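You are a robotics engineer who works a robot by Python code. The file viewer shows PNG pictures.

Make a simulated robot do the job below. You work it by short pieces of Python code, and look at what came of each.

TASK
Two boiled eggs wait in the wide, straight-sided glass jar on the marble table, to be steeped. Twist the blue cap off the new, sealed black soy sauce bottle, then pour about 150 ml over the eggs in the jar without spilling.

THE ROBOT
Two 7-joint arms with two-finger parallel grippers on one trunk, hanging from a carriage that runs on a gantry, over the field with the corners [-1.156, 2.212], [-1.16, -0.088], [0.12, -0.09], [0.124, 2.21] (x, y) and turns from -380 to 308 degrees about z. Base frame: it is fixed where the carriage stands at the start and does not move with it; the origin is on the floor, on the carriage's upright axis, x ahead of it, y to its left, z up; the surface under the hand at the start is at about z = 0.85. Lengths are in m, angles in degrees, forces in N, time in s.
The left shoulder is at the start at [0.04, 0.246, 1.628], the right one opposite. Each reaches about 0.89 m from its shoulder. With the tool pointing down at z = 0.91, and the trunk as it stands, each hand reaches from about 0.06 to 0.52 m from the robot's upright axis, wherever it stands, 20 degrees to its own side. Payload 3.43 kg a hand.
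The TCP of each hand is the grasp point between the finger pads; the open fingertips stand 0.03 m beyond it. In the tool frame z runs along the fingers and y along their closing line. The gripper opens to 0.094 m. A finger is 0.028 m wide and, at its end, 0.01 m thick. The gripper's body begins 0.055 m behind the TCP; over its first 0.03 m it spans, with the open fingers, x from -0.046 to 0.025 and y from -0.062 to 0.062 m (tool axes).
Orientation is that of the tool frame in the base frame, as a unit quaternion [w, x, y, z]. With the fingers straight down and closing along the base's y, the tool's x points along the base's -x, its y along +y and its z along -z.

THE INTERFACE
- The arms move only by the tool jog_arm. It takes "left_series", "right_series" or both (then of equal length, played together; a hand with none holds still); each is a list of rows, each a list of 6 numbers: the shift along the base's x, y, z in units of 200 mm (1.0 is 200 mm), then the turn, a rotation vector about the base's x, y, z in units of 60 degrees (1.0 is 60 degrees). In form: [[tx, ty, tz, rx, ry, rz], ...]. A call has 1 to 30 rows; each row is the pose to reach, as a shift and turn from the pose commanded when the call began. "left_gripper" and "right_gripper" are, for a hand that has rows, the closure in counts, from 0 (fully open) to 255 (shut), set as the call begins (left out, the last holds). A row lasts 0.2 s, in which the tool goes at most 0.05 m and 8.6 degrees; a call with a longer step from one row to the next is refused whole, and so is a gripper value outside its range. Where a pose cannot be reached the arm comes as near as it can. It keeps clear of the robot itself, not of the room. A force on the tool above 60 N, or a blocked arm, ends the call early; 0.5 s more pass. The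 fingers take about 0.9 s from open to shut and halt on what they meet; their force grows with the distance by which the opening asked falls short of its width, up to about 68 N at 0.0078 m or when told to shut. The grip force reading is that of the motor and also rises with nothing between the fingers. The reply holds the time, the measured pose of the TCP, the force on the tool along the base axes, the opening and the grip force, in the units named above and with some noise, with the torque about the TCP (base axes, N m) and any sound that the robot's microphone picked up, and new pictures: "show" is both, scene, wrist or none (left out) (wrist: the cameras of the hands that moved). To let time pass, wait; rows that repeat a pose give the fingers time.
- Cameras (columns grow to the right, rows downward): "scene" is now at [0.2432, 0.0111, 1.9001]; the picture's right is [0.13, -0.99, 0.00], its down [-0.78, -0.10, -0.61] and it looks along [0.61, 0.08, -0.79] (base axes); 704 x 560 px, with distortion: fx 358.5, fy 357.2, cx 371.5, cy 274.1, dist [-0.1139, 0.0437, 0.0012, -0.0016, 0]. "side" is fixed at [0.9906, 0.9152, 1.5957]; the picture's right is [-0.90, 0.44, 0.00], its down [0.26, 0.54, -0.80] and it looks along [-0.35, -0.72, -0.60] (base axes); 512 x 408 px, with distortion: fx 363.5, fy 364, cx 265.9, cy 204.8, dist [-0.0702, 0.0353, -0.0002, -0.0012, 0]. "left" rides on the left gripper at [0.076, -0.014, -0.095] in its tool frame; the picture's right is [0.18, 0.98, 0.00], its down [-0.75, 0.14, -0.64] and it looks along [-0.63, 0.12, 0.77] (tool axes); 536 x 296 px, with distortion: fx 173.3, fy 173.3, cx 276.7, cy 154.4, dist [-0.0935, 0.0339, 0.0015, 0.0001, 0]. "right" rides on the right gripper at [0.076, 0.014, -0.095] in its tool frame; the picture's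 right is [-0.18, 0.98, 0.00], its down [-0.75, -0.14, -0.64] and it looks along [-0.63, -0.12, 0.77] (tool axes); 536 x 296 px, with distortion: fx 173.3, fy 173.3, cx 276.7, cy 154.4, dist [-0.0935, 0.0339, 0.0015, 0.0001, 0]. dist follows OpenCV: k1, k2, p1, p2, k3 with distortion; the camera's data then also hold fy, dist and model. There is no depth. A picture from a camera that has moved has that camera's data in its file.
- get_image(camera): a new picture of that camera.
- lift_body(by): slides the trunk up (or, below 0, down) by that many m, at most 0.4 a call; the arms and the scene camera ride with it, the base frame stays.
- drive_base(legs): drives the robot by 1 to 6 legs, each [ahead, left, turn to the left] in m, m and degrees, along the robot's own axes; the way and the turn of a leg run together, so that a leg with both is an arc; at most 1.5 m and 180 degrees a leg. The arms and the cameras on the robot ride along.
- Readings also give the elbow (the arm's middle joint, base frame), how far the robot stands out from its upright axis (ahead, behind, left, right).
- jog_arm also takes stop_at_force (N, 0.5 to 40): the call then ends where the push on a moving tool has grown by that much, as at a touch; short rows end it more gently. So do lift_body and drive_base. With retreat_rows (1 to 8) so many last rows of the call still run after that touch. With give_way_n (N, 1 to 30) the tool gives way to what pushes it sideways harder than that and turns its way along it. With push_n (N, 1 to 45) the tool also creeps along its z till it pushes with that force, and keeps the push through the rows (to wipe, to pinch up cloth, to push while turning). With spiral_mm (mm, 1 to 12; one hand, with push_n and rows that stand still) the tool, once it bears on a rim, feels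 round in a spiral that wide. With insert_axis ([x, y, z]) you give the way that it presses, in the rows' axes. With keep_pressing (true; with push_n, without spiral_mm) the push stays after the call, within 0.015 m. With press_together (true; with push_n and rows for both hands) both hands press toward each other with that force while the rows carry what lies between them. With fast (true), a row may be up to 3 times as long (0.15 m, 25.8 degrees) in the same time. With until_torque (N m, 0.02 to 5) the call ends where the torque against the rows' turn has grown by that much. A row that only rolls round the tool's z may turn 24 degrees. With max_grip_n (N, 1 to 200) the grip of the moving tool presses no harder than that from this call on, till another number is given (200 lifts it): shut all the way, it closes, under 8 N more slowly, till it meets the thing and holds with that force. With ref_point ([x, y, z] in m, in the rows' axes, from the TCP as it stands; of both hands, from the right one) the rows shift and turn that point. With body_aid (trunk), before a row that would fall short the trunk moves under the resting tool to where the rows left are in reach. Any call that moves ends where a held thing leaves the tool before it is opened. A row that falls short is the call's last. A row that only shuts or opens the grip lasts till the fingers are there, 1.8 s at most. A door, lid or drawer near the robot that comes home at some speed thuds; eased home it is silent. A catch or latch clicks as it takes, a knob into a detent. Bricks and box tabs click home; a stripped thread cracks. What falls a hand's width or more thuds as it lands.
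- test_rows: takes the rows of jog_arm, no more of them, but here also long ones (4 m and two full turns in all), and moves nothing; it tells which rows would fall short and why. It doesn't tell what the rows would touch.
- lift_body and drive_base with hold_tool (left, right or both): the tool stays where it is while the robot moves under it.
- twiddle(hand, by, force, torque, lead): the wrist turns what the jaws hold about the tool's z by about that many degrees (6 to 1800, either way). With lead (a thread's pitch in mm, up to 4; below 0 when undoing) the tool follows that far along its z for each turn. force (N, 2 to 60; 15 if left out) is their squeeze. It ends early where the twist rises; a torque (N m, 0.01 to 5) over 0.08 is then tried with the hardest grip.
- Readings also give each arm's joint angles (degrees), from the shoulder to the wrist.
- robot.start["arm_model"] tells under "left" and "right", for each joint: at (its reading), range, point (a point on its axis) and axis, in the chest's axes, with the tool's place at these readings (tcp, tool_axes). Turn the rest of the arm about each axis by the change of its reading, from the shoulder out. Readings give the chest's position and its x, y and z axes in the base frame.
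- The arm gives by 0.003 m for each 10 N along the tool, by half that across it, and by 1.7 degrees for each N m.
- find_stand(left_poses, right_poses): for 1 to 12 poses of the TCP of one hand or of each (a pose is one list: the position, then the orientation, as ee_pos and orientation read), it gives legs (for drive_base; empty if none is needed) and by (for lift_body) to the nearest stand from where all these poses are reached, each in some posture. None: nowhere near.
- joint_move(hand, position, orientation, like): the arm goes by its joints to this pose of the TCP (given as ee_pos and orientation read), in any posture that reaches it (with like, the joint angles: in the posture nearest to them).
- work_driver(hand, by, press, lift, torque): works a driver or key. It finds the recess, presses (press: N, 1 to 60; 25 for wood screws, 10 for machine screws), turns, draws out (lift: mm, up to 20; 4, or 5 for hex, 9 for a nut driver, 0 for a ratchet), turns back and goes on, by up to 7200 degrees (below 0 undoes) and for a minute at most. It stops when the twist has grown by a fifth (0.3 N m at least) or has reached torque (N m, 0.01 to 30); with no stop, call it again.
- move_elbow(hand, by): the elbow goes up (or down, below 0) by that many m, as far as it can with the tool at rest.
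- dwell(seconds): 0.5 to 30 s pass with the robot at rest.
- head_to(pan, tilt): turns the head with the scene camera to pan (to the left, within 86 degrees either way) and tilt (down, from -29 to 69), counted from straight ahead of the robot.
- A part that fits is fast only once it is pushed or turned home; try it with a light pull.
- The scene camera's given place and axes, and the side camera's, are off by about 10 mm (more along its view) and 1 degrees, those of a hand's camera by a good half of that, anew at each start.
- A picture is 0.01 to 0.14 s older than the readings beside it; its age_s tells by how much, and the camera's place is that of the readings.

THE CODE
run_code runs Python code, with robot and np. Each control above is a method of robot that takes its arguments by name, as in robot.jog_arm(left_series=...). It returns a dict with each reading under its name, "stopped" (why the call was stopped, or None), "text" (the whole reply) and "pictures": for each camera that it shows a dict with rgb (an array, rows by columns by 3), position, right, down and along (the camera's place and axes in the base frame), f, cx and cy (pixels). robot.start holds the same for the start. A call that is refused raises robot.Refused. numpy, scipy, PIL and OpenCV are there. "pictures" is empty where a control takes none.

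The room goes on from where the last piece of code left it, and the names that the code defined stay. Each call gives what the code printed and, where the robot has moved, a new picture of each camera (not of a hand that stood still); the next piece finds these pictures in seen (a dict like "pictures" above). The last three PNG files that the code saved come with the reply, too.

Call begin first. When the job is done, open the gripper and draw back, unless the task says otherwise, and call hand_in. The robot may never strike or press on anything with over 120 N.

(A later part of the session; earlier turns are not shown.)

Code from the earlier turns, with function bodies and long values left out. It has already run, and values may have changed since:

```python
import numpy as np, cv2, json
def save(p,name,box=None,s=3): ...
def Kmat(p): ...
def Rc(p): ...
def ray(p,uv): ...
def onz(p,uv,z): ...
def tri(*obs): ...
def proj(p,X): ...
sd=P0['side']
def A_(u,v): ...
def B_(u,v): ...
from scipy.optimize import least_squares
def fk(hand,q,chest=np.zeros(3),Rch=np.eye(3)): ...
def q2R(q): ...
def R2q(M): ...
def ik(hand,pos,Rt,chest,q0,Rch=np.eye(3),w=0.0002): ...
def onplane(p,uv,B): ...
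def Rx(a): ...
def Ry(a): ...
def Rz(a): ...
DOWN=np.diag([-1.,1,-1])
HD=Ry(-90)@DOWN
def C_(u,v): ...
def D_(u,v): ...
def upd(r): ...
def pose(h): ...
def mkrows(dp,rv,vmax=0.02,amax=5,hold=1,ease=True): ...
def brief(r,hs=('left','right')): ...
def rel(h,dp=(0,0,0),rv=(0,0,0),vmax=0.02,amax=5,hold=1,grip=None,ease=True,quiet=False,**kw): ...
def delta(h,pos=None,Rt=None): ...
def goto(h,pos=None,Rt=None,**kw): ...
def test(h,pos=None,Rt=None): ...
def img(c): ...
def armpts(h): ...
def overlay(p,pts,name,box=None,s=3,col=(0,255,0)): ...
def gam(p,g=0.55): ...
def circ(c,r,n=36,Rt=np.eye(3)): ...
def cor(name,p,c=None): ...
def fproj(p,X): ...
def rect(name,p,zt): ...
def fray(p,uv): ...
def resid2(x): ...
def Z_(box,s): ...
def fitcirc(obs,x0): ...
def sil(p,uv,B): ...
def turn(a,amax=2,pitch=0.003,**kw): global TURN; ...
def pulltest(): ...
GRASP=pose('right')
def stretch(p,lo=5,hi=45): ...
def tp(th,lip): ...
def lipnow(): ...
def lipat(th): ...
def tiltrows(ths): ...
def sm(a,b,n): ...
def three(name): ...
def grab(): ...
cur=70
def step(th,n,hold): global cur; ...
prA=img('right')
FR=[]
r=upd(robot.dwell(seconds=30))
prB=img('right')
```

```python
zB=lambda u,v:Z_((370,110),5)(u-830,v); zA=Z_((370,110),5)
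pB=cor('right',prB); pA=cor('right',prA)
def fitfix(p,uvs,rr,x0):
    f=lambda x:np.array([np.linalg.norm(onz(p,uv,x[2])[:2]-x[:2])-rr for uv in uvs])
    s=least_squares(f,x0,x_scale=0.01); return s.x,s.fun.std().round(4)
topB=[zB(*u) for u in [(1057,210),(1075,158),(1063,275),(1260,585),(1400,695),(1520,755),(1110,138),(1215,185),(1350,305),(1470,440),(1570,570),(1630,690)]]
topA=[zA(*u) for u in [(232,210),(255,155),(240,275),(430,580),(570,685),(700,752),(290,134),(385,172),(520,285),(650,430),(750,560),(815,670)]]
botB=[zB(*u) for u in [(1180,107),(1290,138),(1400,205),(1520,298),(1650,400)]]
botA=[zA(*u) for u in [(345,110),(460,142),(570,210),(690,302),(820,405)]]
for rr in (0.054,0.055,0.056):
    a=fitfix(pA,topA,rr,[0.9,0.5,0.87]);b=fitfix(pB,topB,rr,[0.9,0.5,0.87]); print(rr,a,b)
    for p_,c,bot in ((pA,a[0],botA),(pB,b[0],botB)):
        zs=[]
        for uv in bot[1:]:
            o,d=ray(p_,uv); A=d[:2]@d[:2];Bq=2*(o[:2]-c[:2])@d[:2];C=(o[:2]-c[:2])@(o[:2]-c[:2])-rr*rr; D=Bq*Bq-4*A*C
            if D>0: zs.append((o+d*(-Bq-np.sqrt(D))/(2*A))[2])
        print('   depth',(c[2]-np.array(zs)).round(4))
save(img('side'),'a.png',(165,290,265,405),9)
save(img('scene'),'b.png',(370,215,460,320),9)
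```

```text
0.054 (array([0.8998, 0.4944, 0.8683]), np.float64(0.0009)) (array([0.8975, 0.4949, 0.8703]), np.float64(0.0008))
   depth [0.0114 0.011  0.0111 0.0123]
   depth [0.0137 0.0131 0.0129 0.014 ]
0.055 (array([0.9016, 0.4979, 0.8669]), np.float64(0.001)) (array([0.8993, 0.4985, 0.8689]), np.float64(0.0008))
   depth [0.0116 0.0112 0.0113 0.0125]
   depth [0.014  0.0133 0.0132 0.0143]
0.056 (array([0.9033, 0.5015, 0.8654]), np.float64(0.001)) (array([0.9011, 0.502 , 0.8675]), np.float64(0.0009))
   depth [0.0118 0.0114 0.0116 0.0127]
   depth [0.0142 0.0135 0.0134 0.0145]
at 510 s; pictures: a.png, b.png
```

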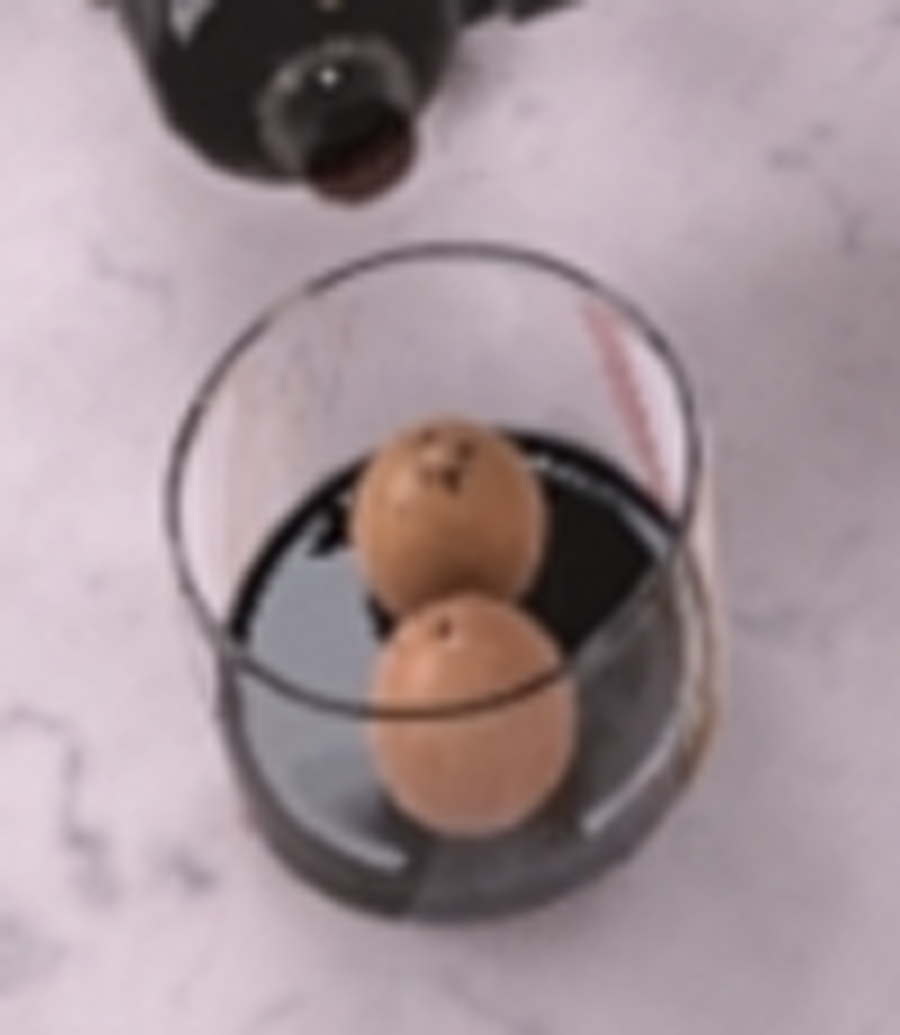

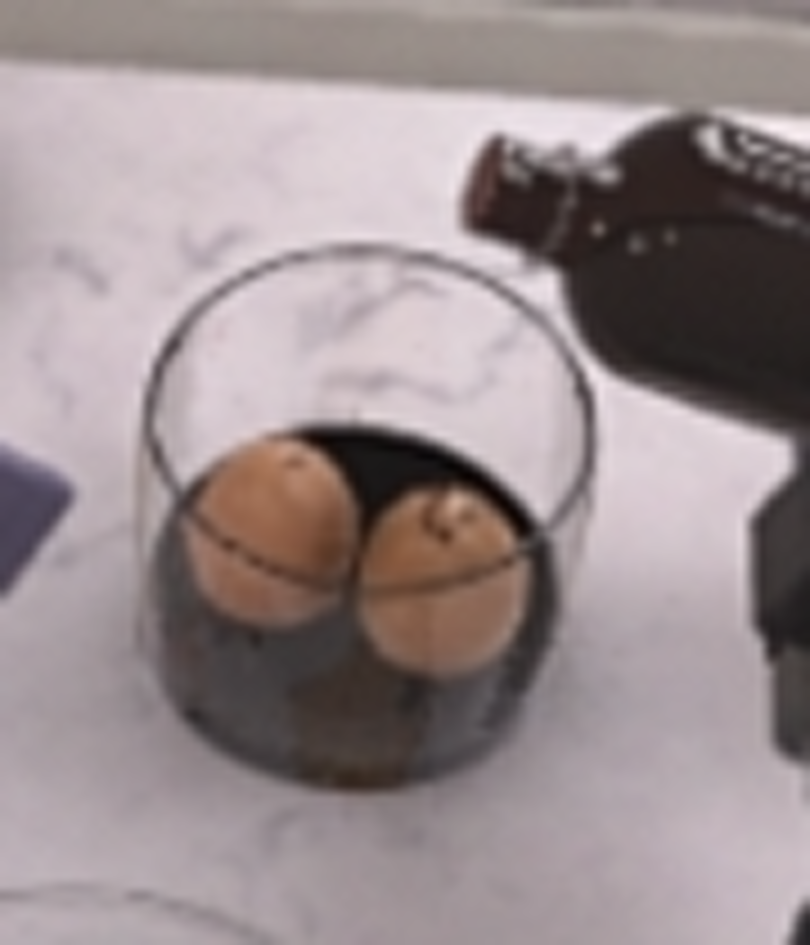

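```python
r=upd(robot.jog_arm(right_series=tiltrows(sm(70,0,28)+[0,0]))); brief(r,('right',)); cur=0
r=goto('left',(0.79,0.53,1.22),Rz(-50)@Ry(-40)@DOWN,hold=2)
r=upd(robot.dwell(seconds=30)); print(r['right_mean force'])
def avg(c,n=6):
    ps_=[img(c) for _ in range(n)]; q=dict(ps_[-1]); q['rgb']=np.mean([p['rgb'].astype(np.float32) for p in ps_],0); return q
pl=cor('left',avg('left'))
p,M=pose('right'); print(p,proj(pl,[p]))
def hc(h,rr): return circ(p+M@np.array([0.139-h,0.001,0]),rr,24)
u,v=proj(pl,[p+[0,0,0.03]])[0]; box=(int(u-55),max(0,int(v-55)),int(u+55),int(v+55)); print(box)
overlay(stretch(pl,5,55),hc(0.16,0.031),'a.png',box,9)
```

```text
right [0.9022, 0.3611, 1.0886] [0.706, 0.0, 0.708, -0.002] F [-0.17, 0.17, -6.38] M [0.0, 0.02, -0.01] op 0.0649 39.4 q [33.7, 2.1, -22.0, 69.0, 17.3, -13.9, 9.9] elb [0.3699, 0.2718, 1.0521]
  >> right joints allow a turn about the tool's z of: [80.0, -300.0]
left [0.79, 0.5316, 1.2225] [0.308, 0.399, 0.851, -0.145] F [-0.19, 0.1, 0.13] M [-0.02, 0.0, 0.0] op 0.0939 0.0 q [109.0, 21.4, -103.1, 75.4, -48.0, 12.7, 103.8] elb [0.4717, 0.8571, 1.4191]
  >> left joints allow a turn about the tool's z of: [300.0, -90.0]
[0.02, 0.0, -6.38]
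[0.9022 0.3612 1.0886] [[259.6221 103.8794]]
(202, 62, 312, 172)
at 549 s; pictures: scene, right, left, side, a.png
```

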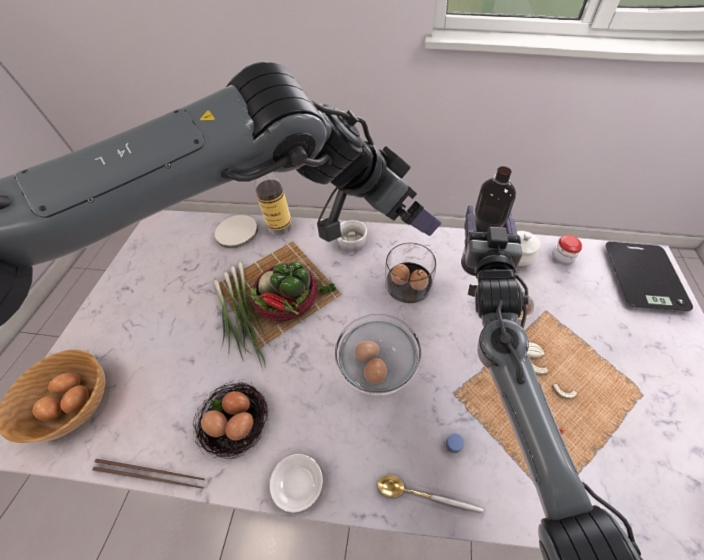

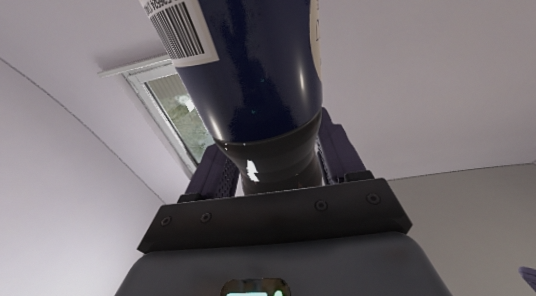

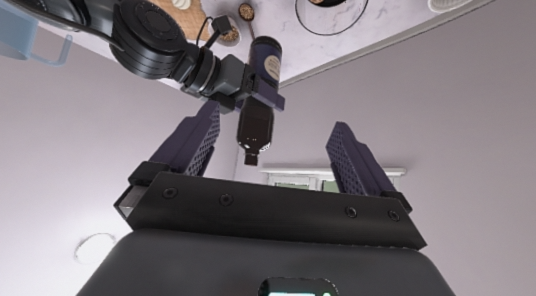

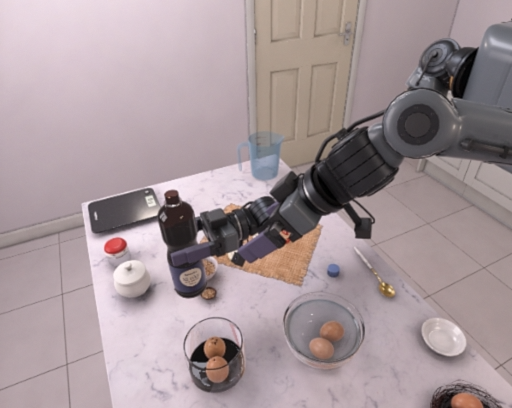

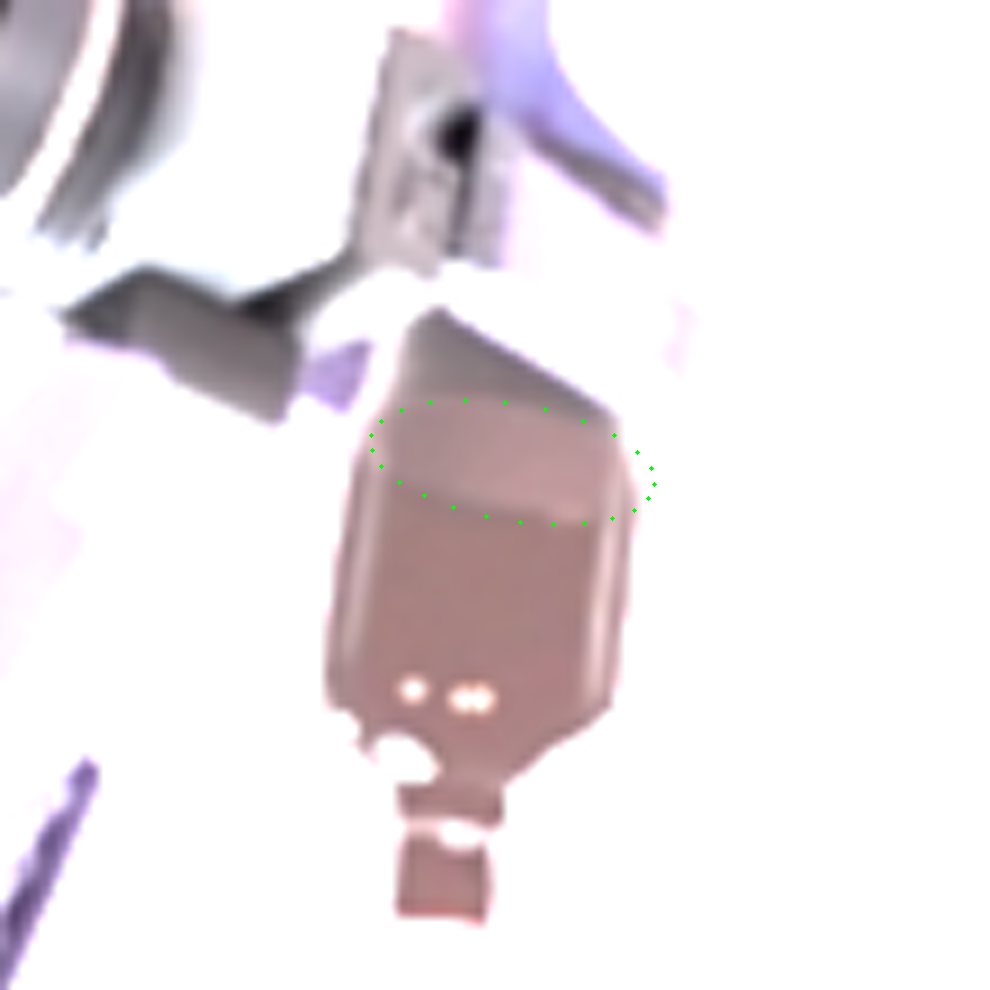

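```python
def weigh(n=3):
    w=[upd(robot.dwell(seconds=30))['right_mean force'][2] for _ in range(n)]; print(w,np.mean(w).round(3)); return np.mean(w)
weigh(3)
r=goto('left',(0.77,0.63,1.11),Rz(-40)@Ry(-35)@DOWN,hold=2,quiet=True)
r=upd(robot.jog_arm(right_series=tiltrows(sm(0,50,24)+[50])))
r=upd(robot.jog_arm(right_series=tiltrows(sm(50,70,20)+[70]*3))); cur=70; print(lipnow())
weigh(2)
three('b.png')
```

```text
[-6.43, -6.42, -6.5] -6.45
(array([0.9013, 0.4921, 1.0213]), 69.9)
[-6.45, -6.4] -6.425
at 713 s; pictures: scene, right, left, side, b.png
```

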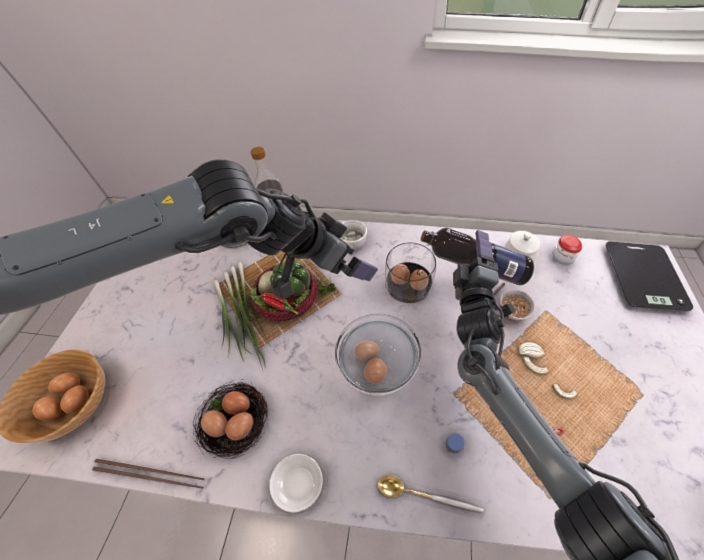

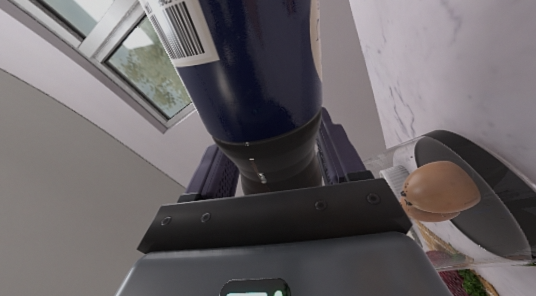

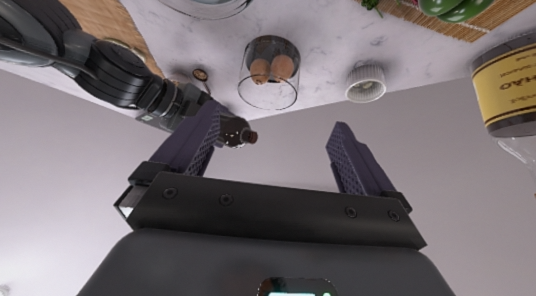

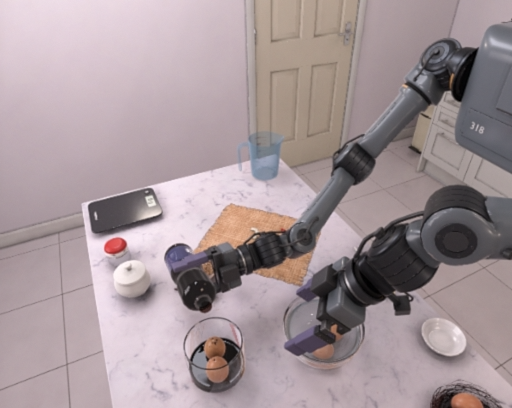

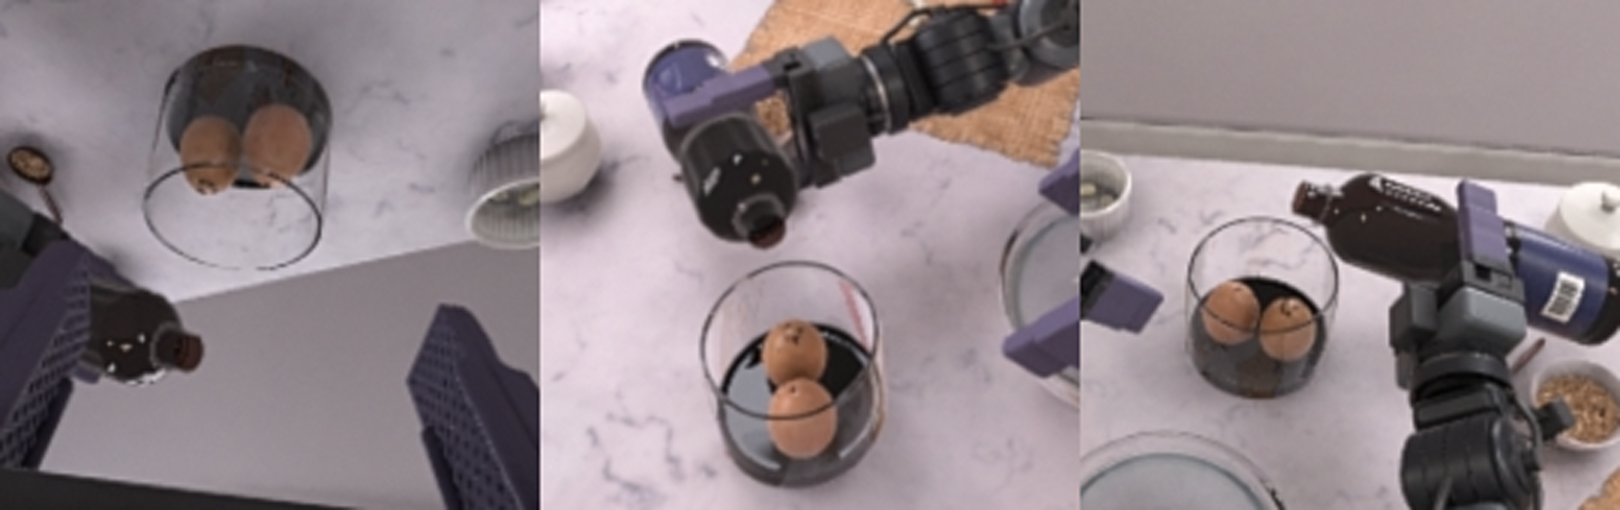

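```python
FR=[]
for th,n,h in ((82.5,10,6),(83.1,2,8),(83.3,2,5)):
    r=step(th,n,h); FR.append(grab())
    if r['right_mean force'][2]>-5.95 or r['stopped']: break
r=step(70,6,3)
r=upd(robot.dwell(seconds=3))
w=weigh(3); print('g out',(7.85+w)/9.81*1000)
save(np.hstack(FR),'a.png',None,2.5)
prC=img('right')
save(np.hstack([prB['rgb'][110:296,370:536],prC['rgb'][110:296,370:536]]),'b.png',None,5)
```

```text
716.0 82.5 (array([0.901 , 0.4954, 0.9889]), 82.95) [0.2, -0.03, -6.43] [0.2, 0.0, 0.01] None []
718.1 83.1 (array([0.9   , 0.4882, 0.9904]), 82.95) [0.05, 0.01, -6.35] [0.25, 0.0, 0.01] None []
719.6 83.3 (array([0.9014, 0.4917, 0.9906]), 83.0) [-0.1, -0.27, -6.27] [0.24, -0.02, 0.0] None []
721.5 70 (array([0.9015, 0.4933, 1.0204]), 70.26) [-0.15, 0.36, -6.32] [0.33, 0.01, 0.01] None []
[-6.15, -6.17, -6.14] -6.153
g out 172.95276928304446
at 815 s; pictures: scene, side, a.png, b.png
```

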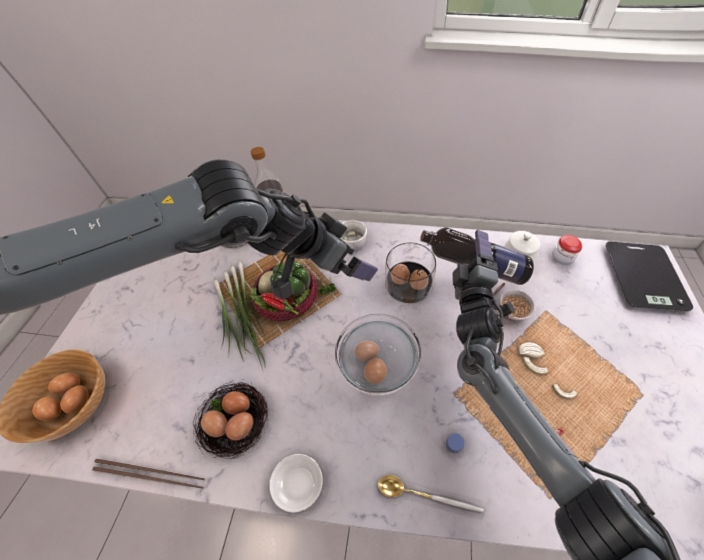

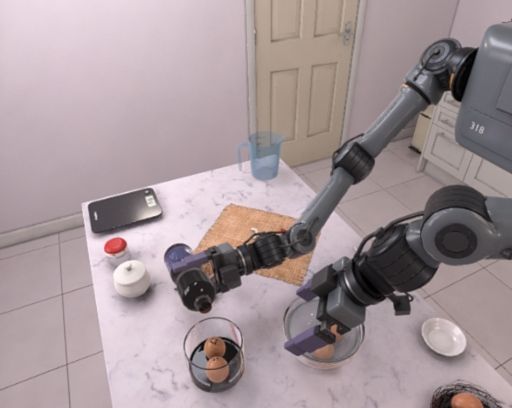

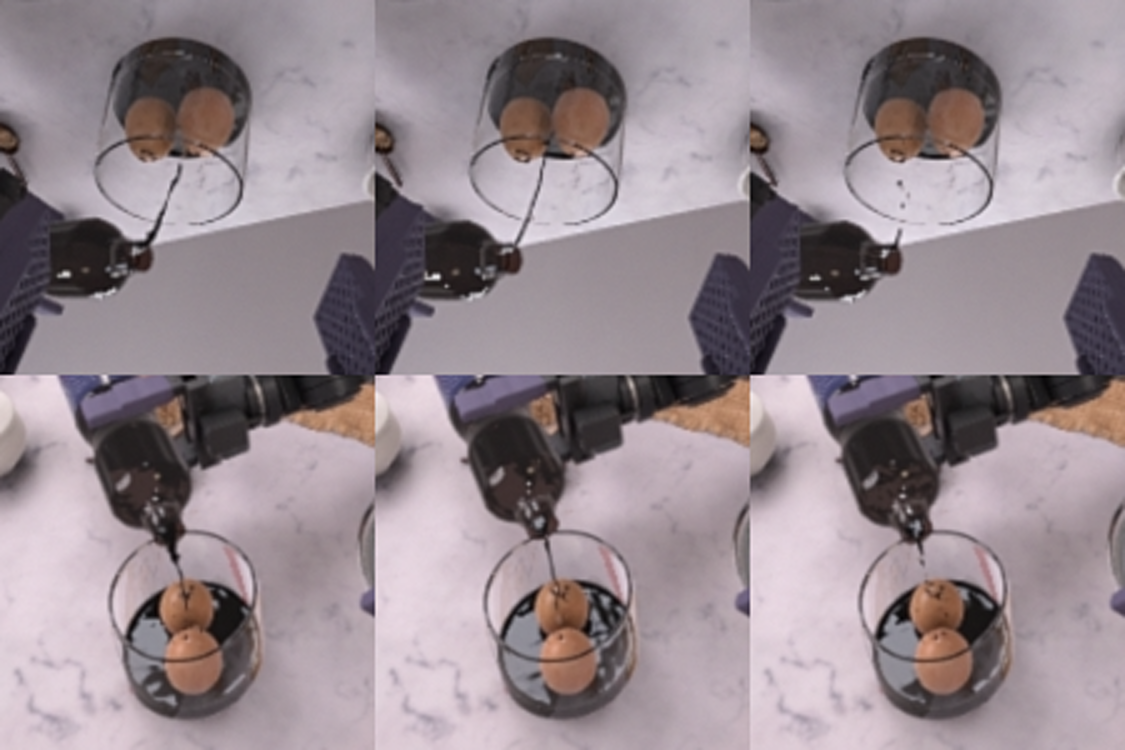

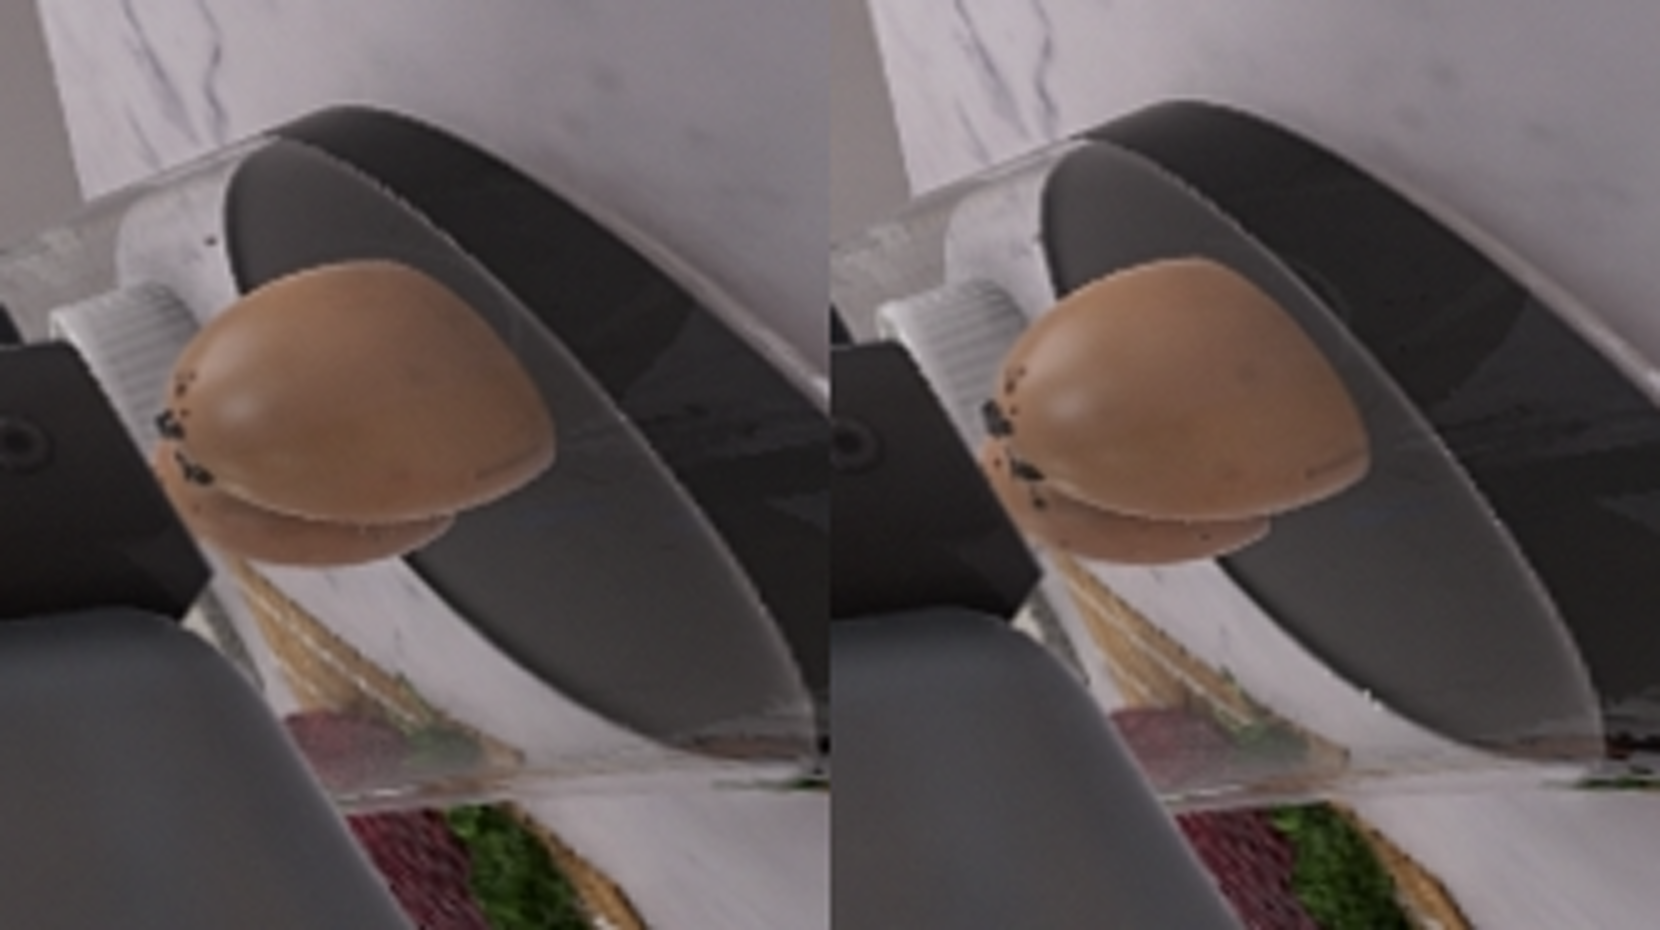

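```python
r=upd(robot.jog_arm(right_series=tiltrows(sm(70,0,28)+[0,0]))); brief(r,('right',)); cur=0
r=upd(robot.lift_body(by=0.07)); print(r['chest position'])
r=goto('right',(0.69,0.30,1.13),HD,vmax=0.012)
plz=img('left'); save(plz,'a.png',(170,10,380,160),6)
save(img('scene'),'b.png',(330,200,560,360),6)
save(img('side'),'c.png',(120,250,320,408),6)
```

```text
right [0.9012, 0.3625, 1.0887] [0.707, -0.001, 0.707, -0.001] F [-0.48, 0.26, -6.11] M [-0.01, -0.05, -0.02] op 0.0648 39.5 q [33.5, 2.4, -22.4, 69.3, 17.4, -13.8, 10.2] elb [0.3647, 0.2692, 1.054]
  >> right joints allow a turn about the tool's z of: [80.0, -300.0]
[0.1157, 0.5188, 1.3874]
right [0.69, 0.298, 1.1324] [0.707, -0.001, 0.707, -0.001] F [0.5, 0.3, -7.0] M [0.02, 0.0, -0.01] op 0.0648 38.7 q [-2.3, 17.4, -20.2, 114.0, 21.9, -20.0, 8.4] elb [0.1687, 0.1825, 1.0622]
  >> right joints allow a turn about the tool's z of: [130.0, -200.0]
at 828 s; pictures: scene, right, left, side, a.png, b.png, c.png
```

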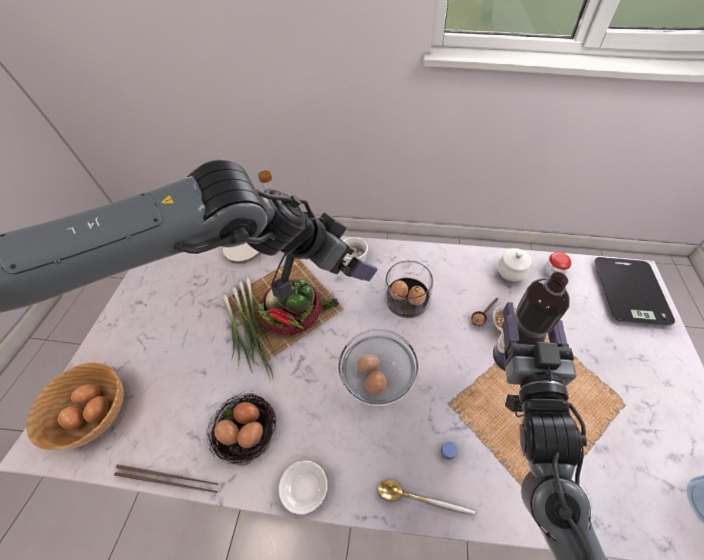

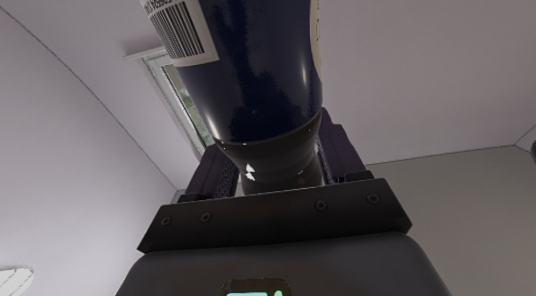

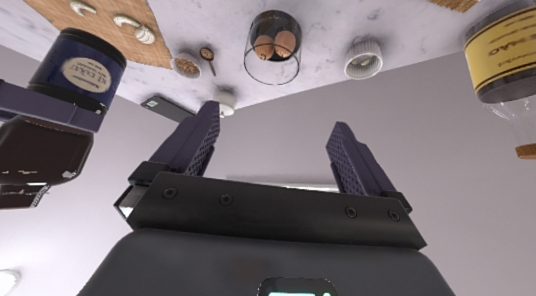

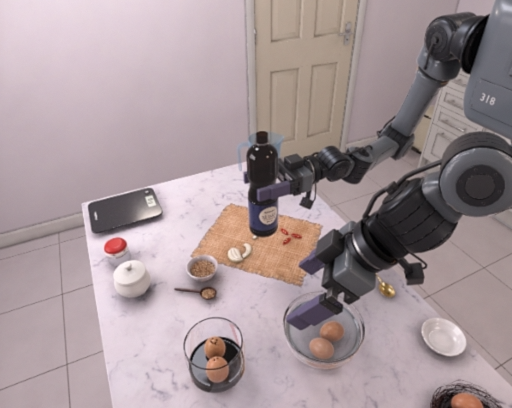

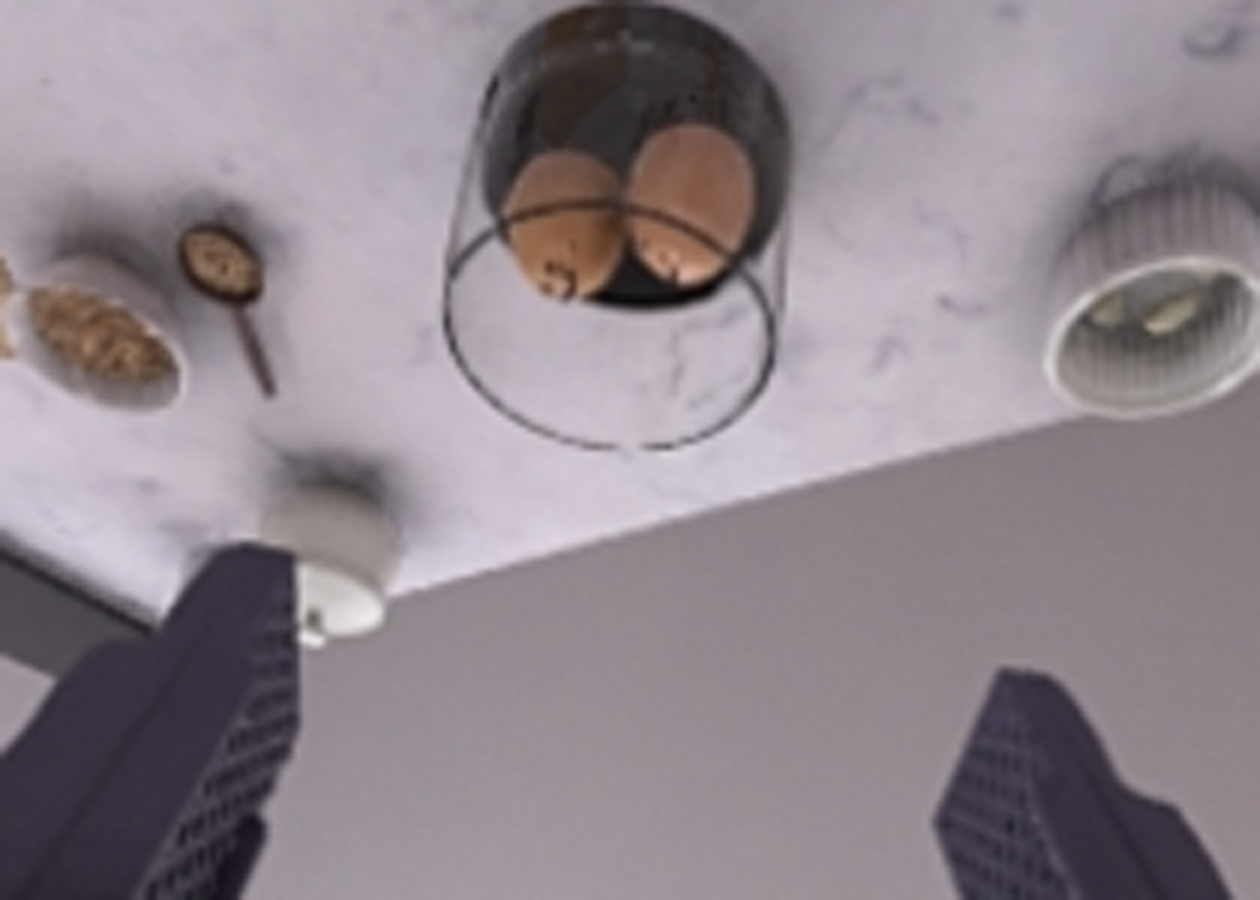

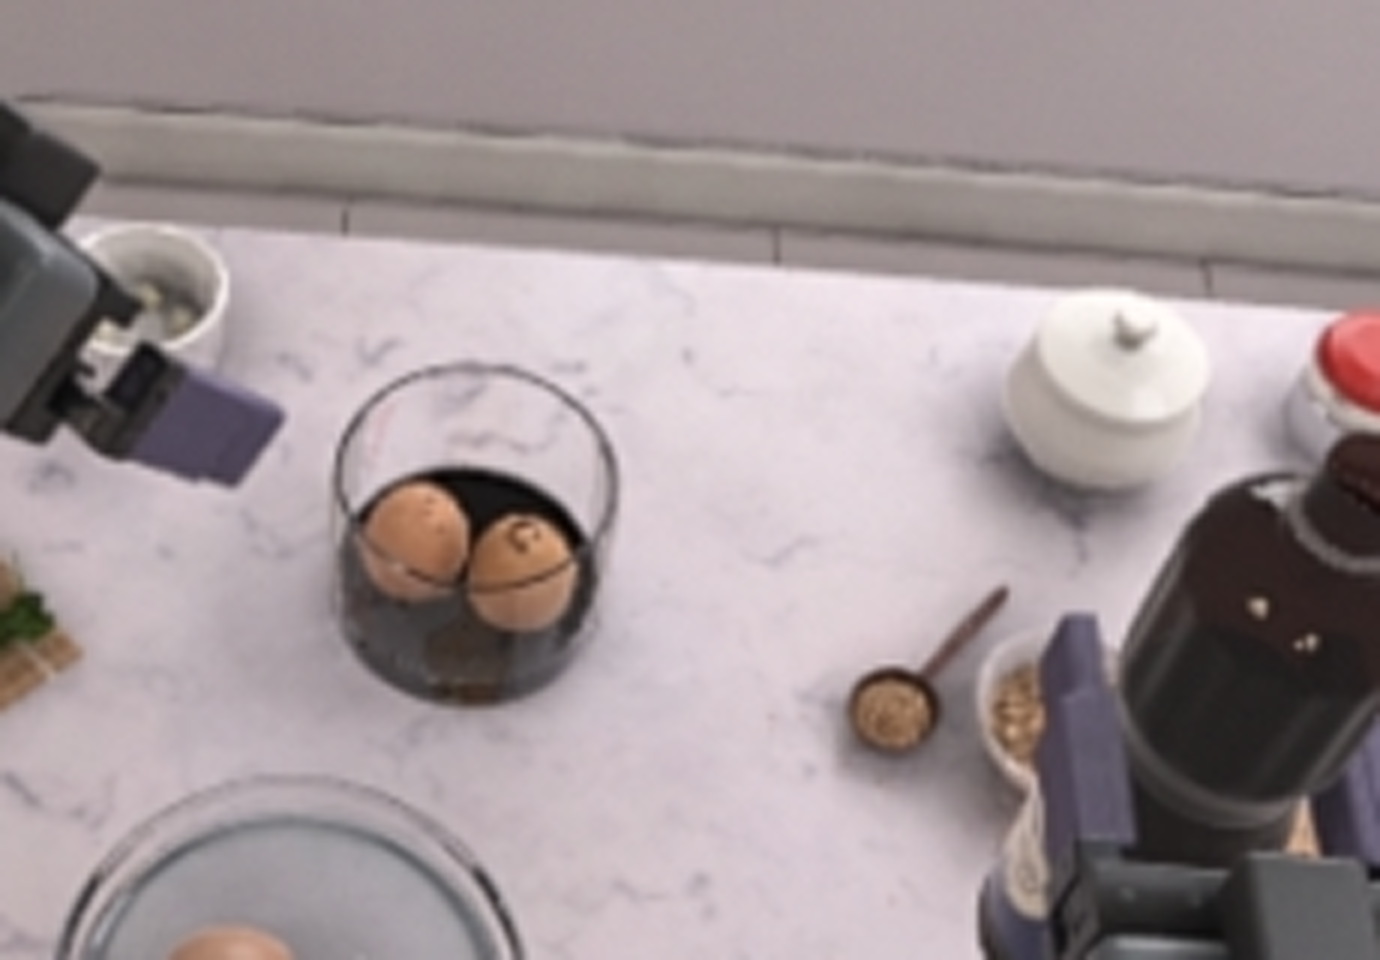

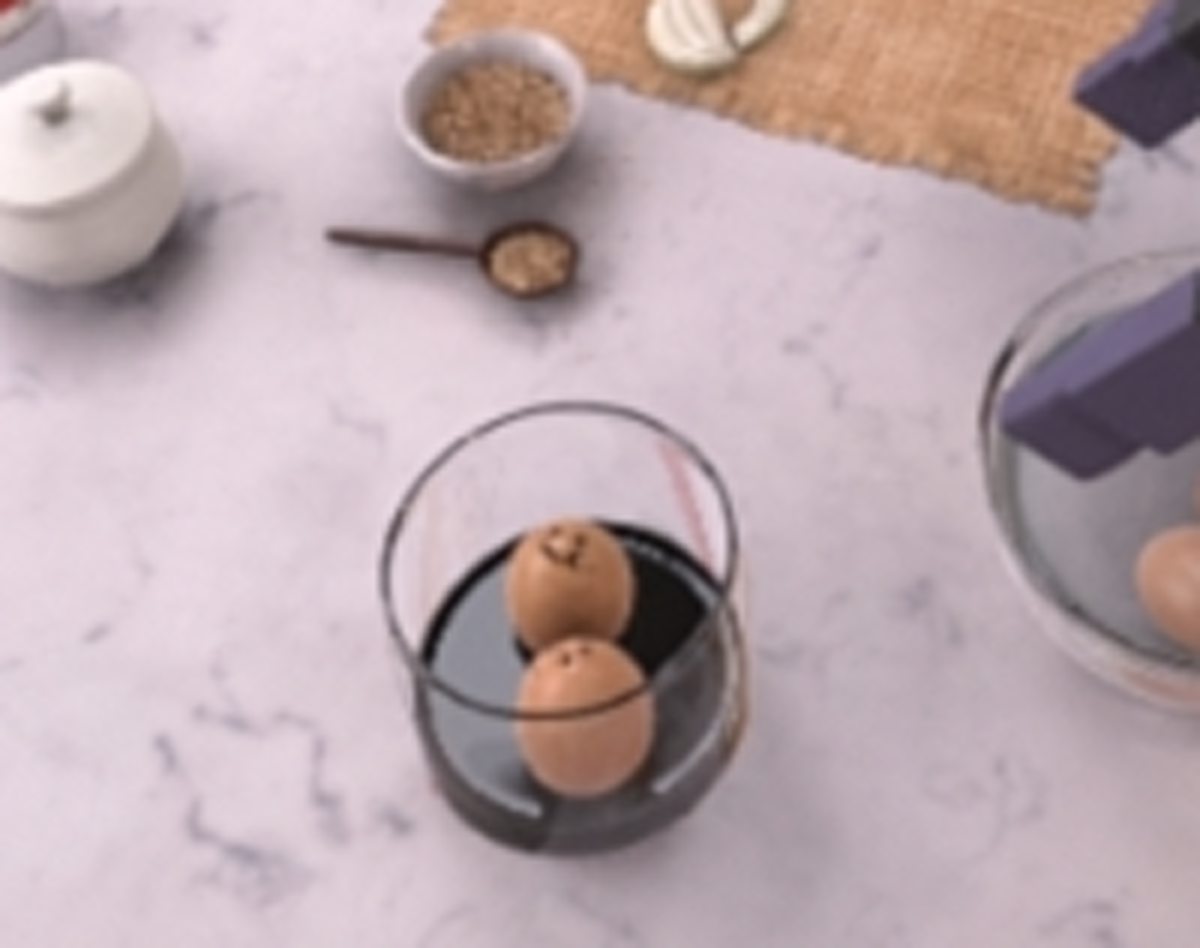

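```python
r=goto('left',(0.62,0.86,1.19),Rz(-60)@DOWN,quiet=True)
r=upd(robot.lift_body(by=0.06))
r=upd(robot.drive_base(legs=[[-0.02,-0.25,0]])); brief(r); print(r['robot x, y, heading'])
r=goto('right',(0.651,0.051,1.03),GRASP[1],vmax=0.01,hold=2); print(armpts('right')[3:6])
```

```text
left [0.6001, 0.6101, 1.2512] [-0.001, 0.501, 0.865, 0.0] F [-0.8, 0.5, -0.3] M [-0.01, 0.01, 0.0] op 0.0939 0.0 q [122.6, 48.8, -125.7, 98.2, -77.1, 19.2, 75.5] elb [0.3518, 0.7546, 1.5655]
right [0.6645, 0.0498, 1.1933] [0.707, 0.002, 0.708, -0.003] F [0.3, 0.2, -5.6] M [0.0, -0.01, 0.01] op 0.0648 39.2 q [-2.3, 17.5, -20.5, 114.1, 22.2, -20.2, 8.6] elb [0.1464, -0.0628, 1.1253]
[0.0905, 0.2743, -0.9]
right [0.6529, 0.052, 1.0294] [0.711, 0.0, 0.703, 0.001] F [-0.24, -0.11, -6.04] M [0.01, -0.02, -0.04] op 0.0648 39.1 q [-5.0, 13.6, -22.6, 89.6, 23.1, 6.1, 13.8] elb [0.1275, -0.0418, 1.1168]
  >> right joints allow a turn about the tool's z of: [140.0, -220.0]
[[ 0.1279 -0.0418  1.1159]
 [ 0.3843  0.0525  1.0354]
 [ 0.4621  0.0506  1.0283]]
at 842 s; pictures: scene, right, left, side
```

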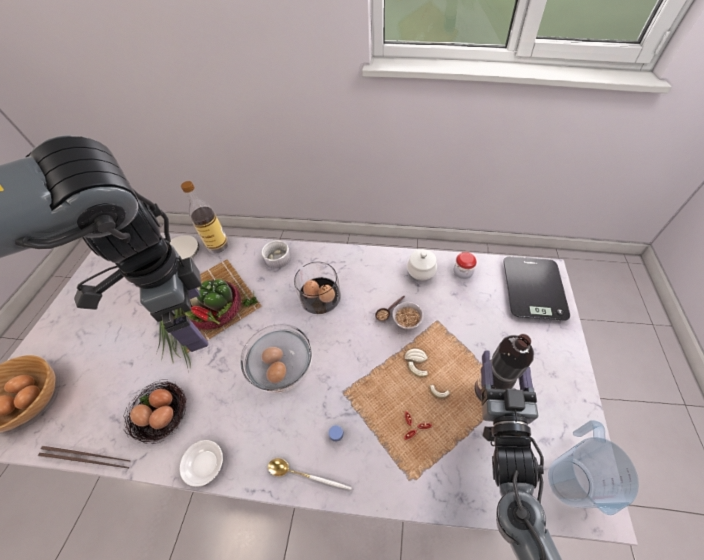

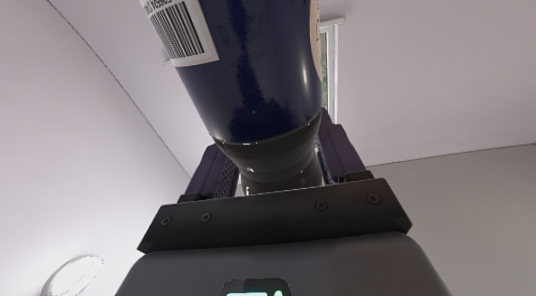

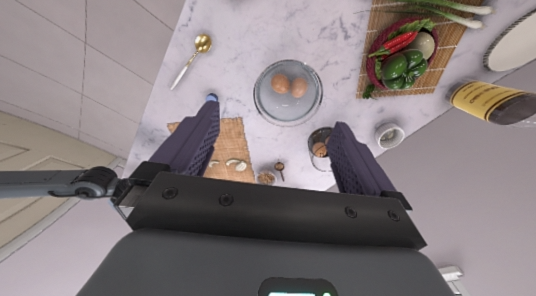

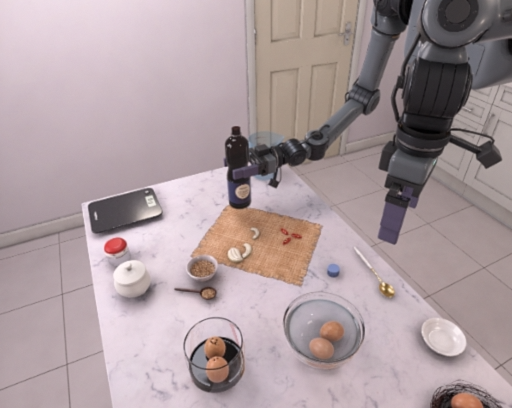

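```python
r=goto('right',(0.651,0.051,0.998),Ry(-0.3)@HD,vmax=0.004,hold=2,stop_at_force=4)
if not r['stopped']:
    r=rel('right',(0,0,-0.012),vmax=0.0006,ease=False,stop_at_force=4)
r=upd(robot.dwell(seconds=2)); brief(r,('right',))
```

```text
right [0.6486, 0.0488, 0.9972] [0.708, -0.001, 0.706, 0.001] F [0.18, 0.24, -6.18] M [-0.01, 0.02, 0.0] op 0.0648 38.8 q [-4.3, 12.4, -22.6, 83.5, 23.0, 10.4, 14.9] elb [0.1352, -0.0357, 1.1133]
  >> right joints allow a turn about the tool's z of: [140.0, -220.0]
STOPPED stopped in row 14 (right hand): the force on the tool changed by as much as was asked; the commanded pose now lies on the row's line, as far along as the tool got
right [0.6497, 0.0499, 0.9929] [0.708, 0.0, 0.706, 0.001] F [0.2, -0.1, -3.8] M [0.02, -0.08, -0.02] op 0.0648 38.8 q [-4.1, 12.0, -22.6, 82.3, 23.0, 11.4, 15.0] elb [0.1347, -0.0338, 1.1131]
  >> right joints allow a turn about the tool's z of: [130.0, -220.0]
  >> stopped in row 14 (right hand): the force on the tool changed by as much as was asked; the commanded pose now lies on the row's line, as far along as the tool got
right [0.6499, 0.0499, 0.993] [0.708, -0.001, 0.706, 0.0] F [-0.58, -0.42, -3.89] M [0.01, -0.05, -0.05] op 0.0648 38.9 q [-4.0, 12.0, -22.6, 82.3, 23.0, 11.4, 15.0] elb [0.1347, -0.0338, 1.1131]
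at 850 s; pictures: scene, right, side
```

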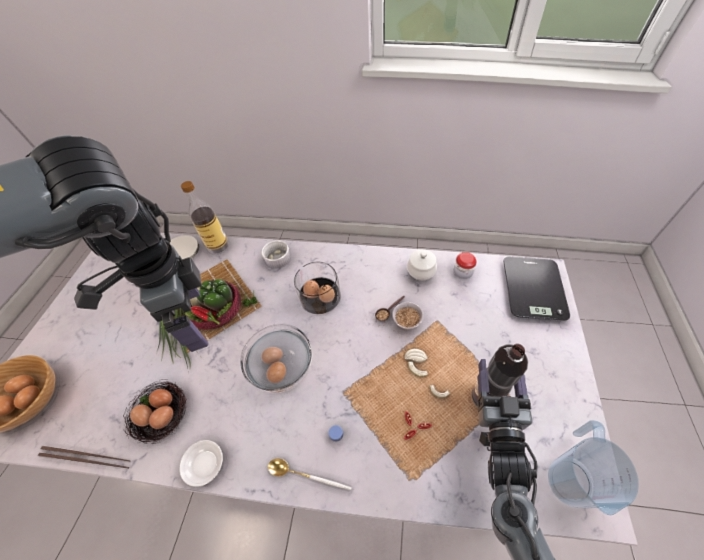

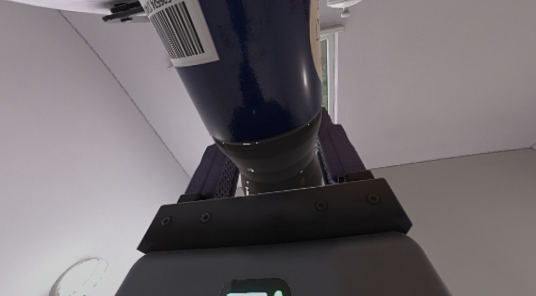

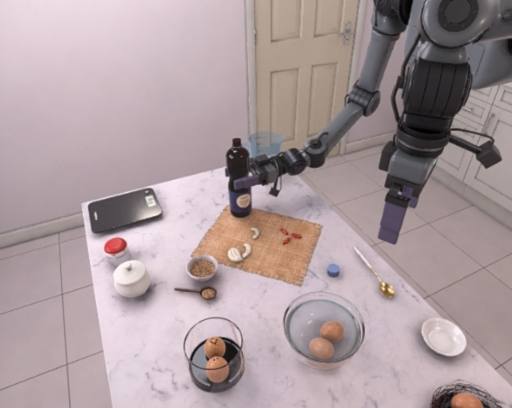

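```python
for k in range(4):
    r=rel('right',(0,0,-0.0007),hold=5,quiet=True); print(r['right_ee_pos'],r['right_mean force'])
    if r['right_mean force'][2]>-1.0: break
r=rel('right',grip=0,hold=8)
r=rel('right',(-0.085,0,0),vmax=0.008,stop_at_force=4)
```

```text
[0.6503, 0.0508, 0.9926] [-0.31, -0.4, -1.72]
[0.6503, 0.0507, 0.9926] [-1.27, -0.07, 2.3]
right [0.6499, 0.0508, 0.9929] [0.708, -0.001, 0.707, 0.001] F [0.0, 0.03, -0.35] M [-0.01, 0.01, -0.03] op 0.0935 0.2 q [-4.0, 12.0, -22.6, 82.3, 23.0, 11.4, 15.0] elb [0.1327, -0.0336, 1.1129]
  >> right joints allow a turn about the tool's z of: [130.0, -220.0]
right [0.5654, 0.0509, 0.9908] [0.708, -0.001, 0.706, 0.001] F [-1.0, -1.0, 0.4] M [0.04, 0.01, -0.03] op 0.0935 0.1 q [-16.9, 14.7, -23.1, 93.5, 26.2, 13.6, 13.4] elb [0.0598, -0.0454, 1.1221]
  >> right joints allow a turn about the tool's z of: [160.0, -210.0]
at 861 s; pictures: scene, right, side
```

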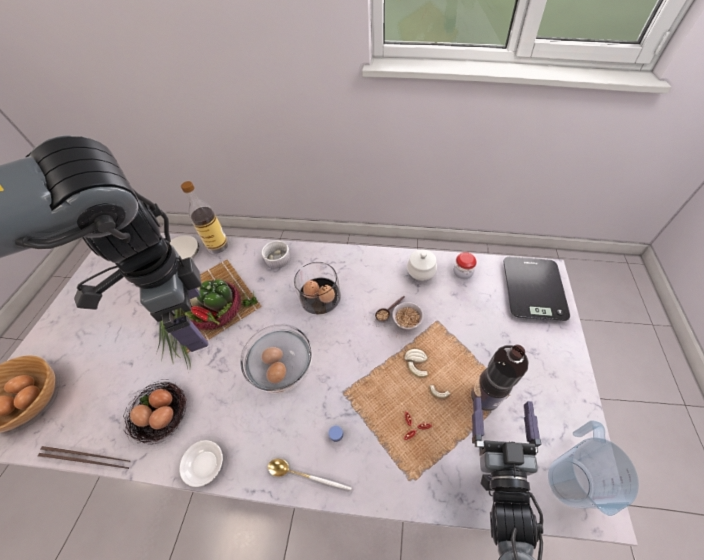

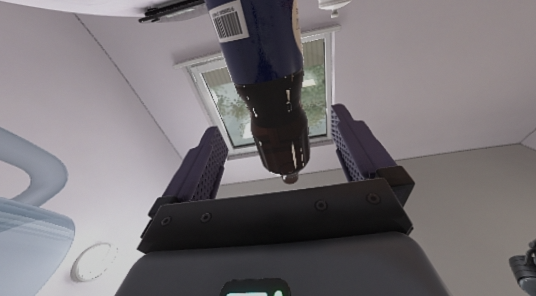

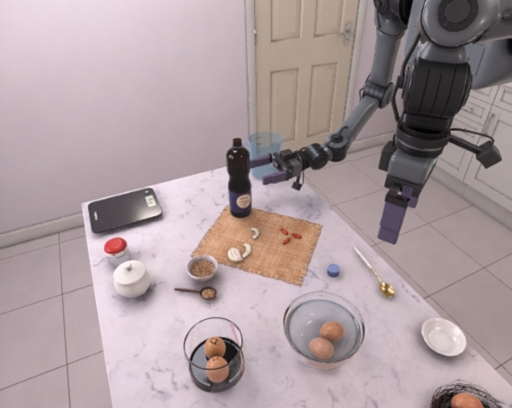

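```python
r=rel('right',(0,0,0.06),vmax=0.012,quiet=True)
r=upd(robot.lift_body(by=0.17)); 
r=upd(robot.drive_base(legs=[[-0.12,0,0]])); brief(r)
pe=img('side')
save(np.hstack([sd['rgb'][110:408,70:480],pe['rgb'][110:408,70:480]]),'a.png',None,2.2)
```

```text
left [0.4824, 0.6109, 1.4208] [0.0, 0.501, 0.865, 0.0] F [0.8, 0.1, -0.2] M [0.01, -0.01, 0.02] op 0.0939 0.0 q [122.7, 48.8, -125.9, 98.2, -77.0, 19.2, 75.5] elb [0.2368, 0.7575, 1.7345]
right [0.4476, 0.0521, 1.2203] [0.708, -0.001, 0.706, 0.001] F [-0.4, 0.0, 0.3] M [-0.01, -0.01, 0.0] op 0.0935 0.1 q [-19.4, 17.6, -23.0, 105.8, 26.6, 4.9, 10.9] elb [-0.0719, -0.0614, 1.2979]
at 867 s; pictures: scene, right, left, side, a.png
```

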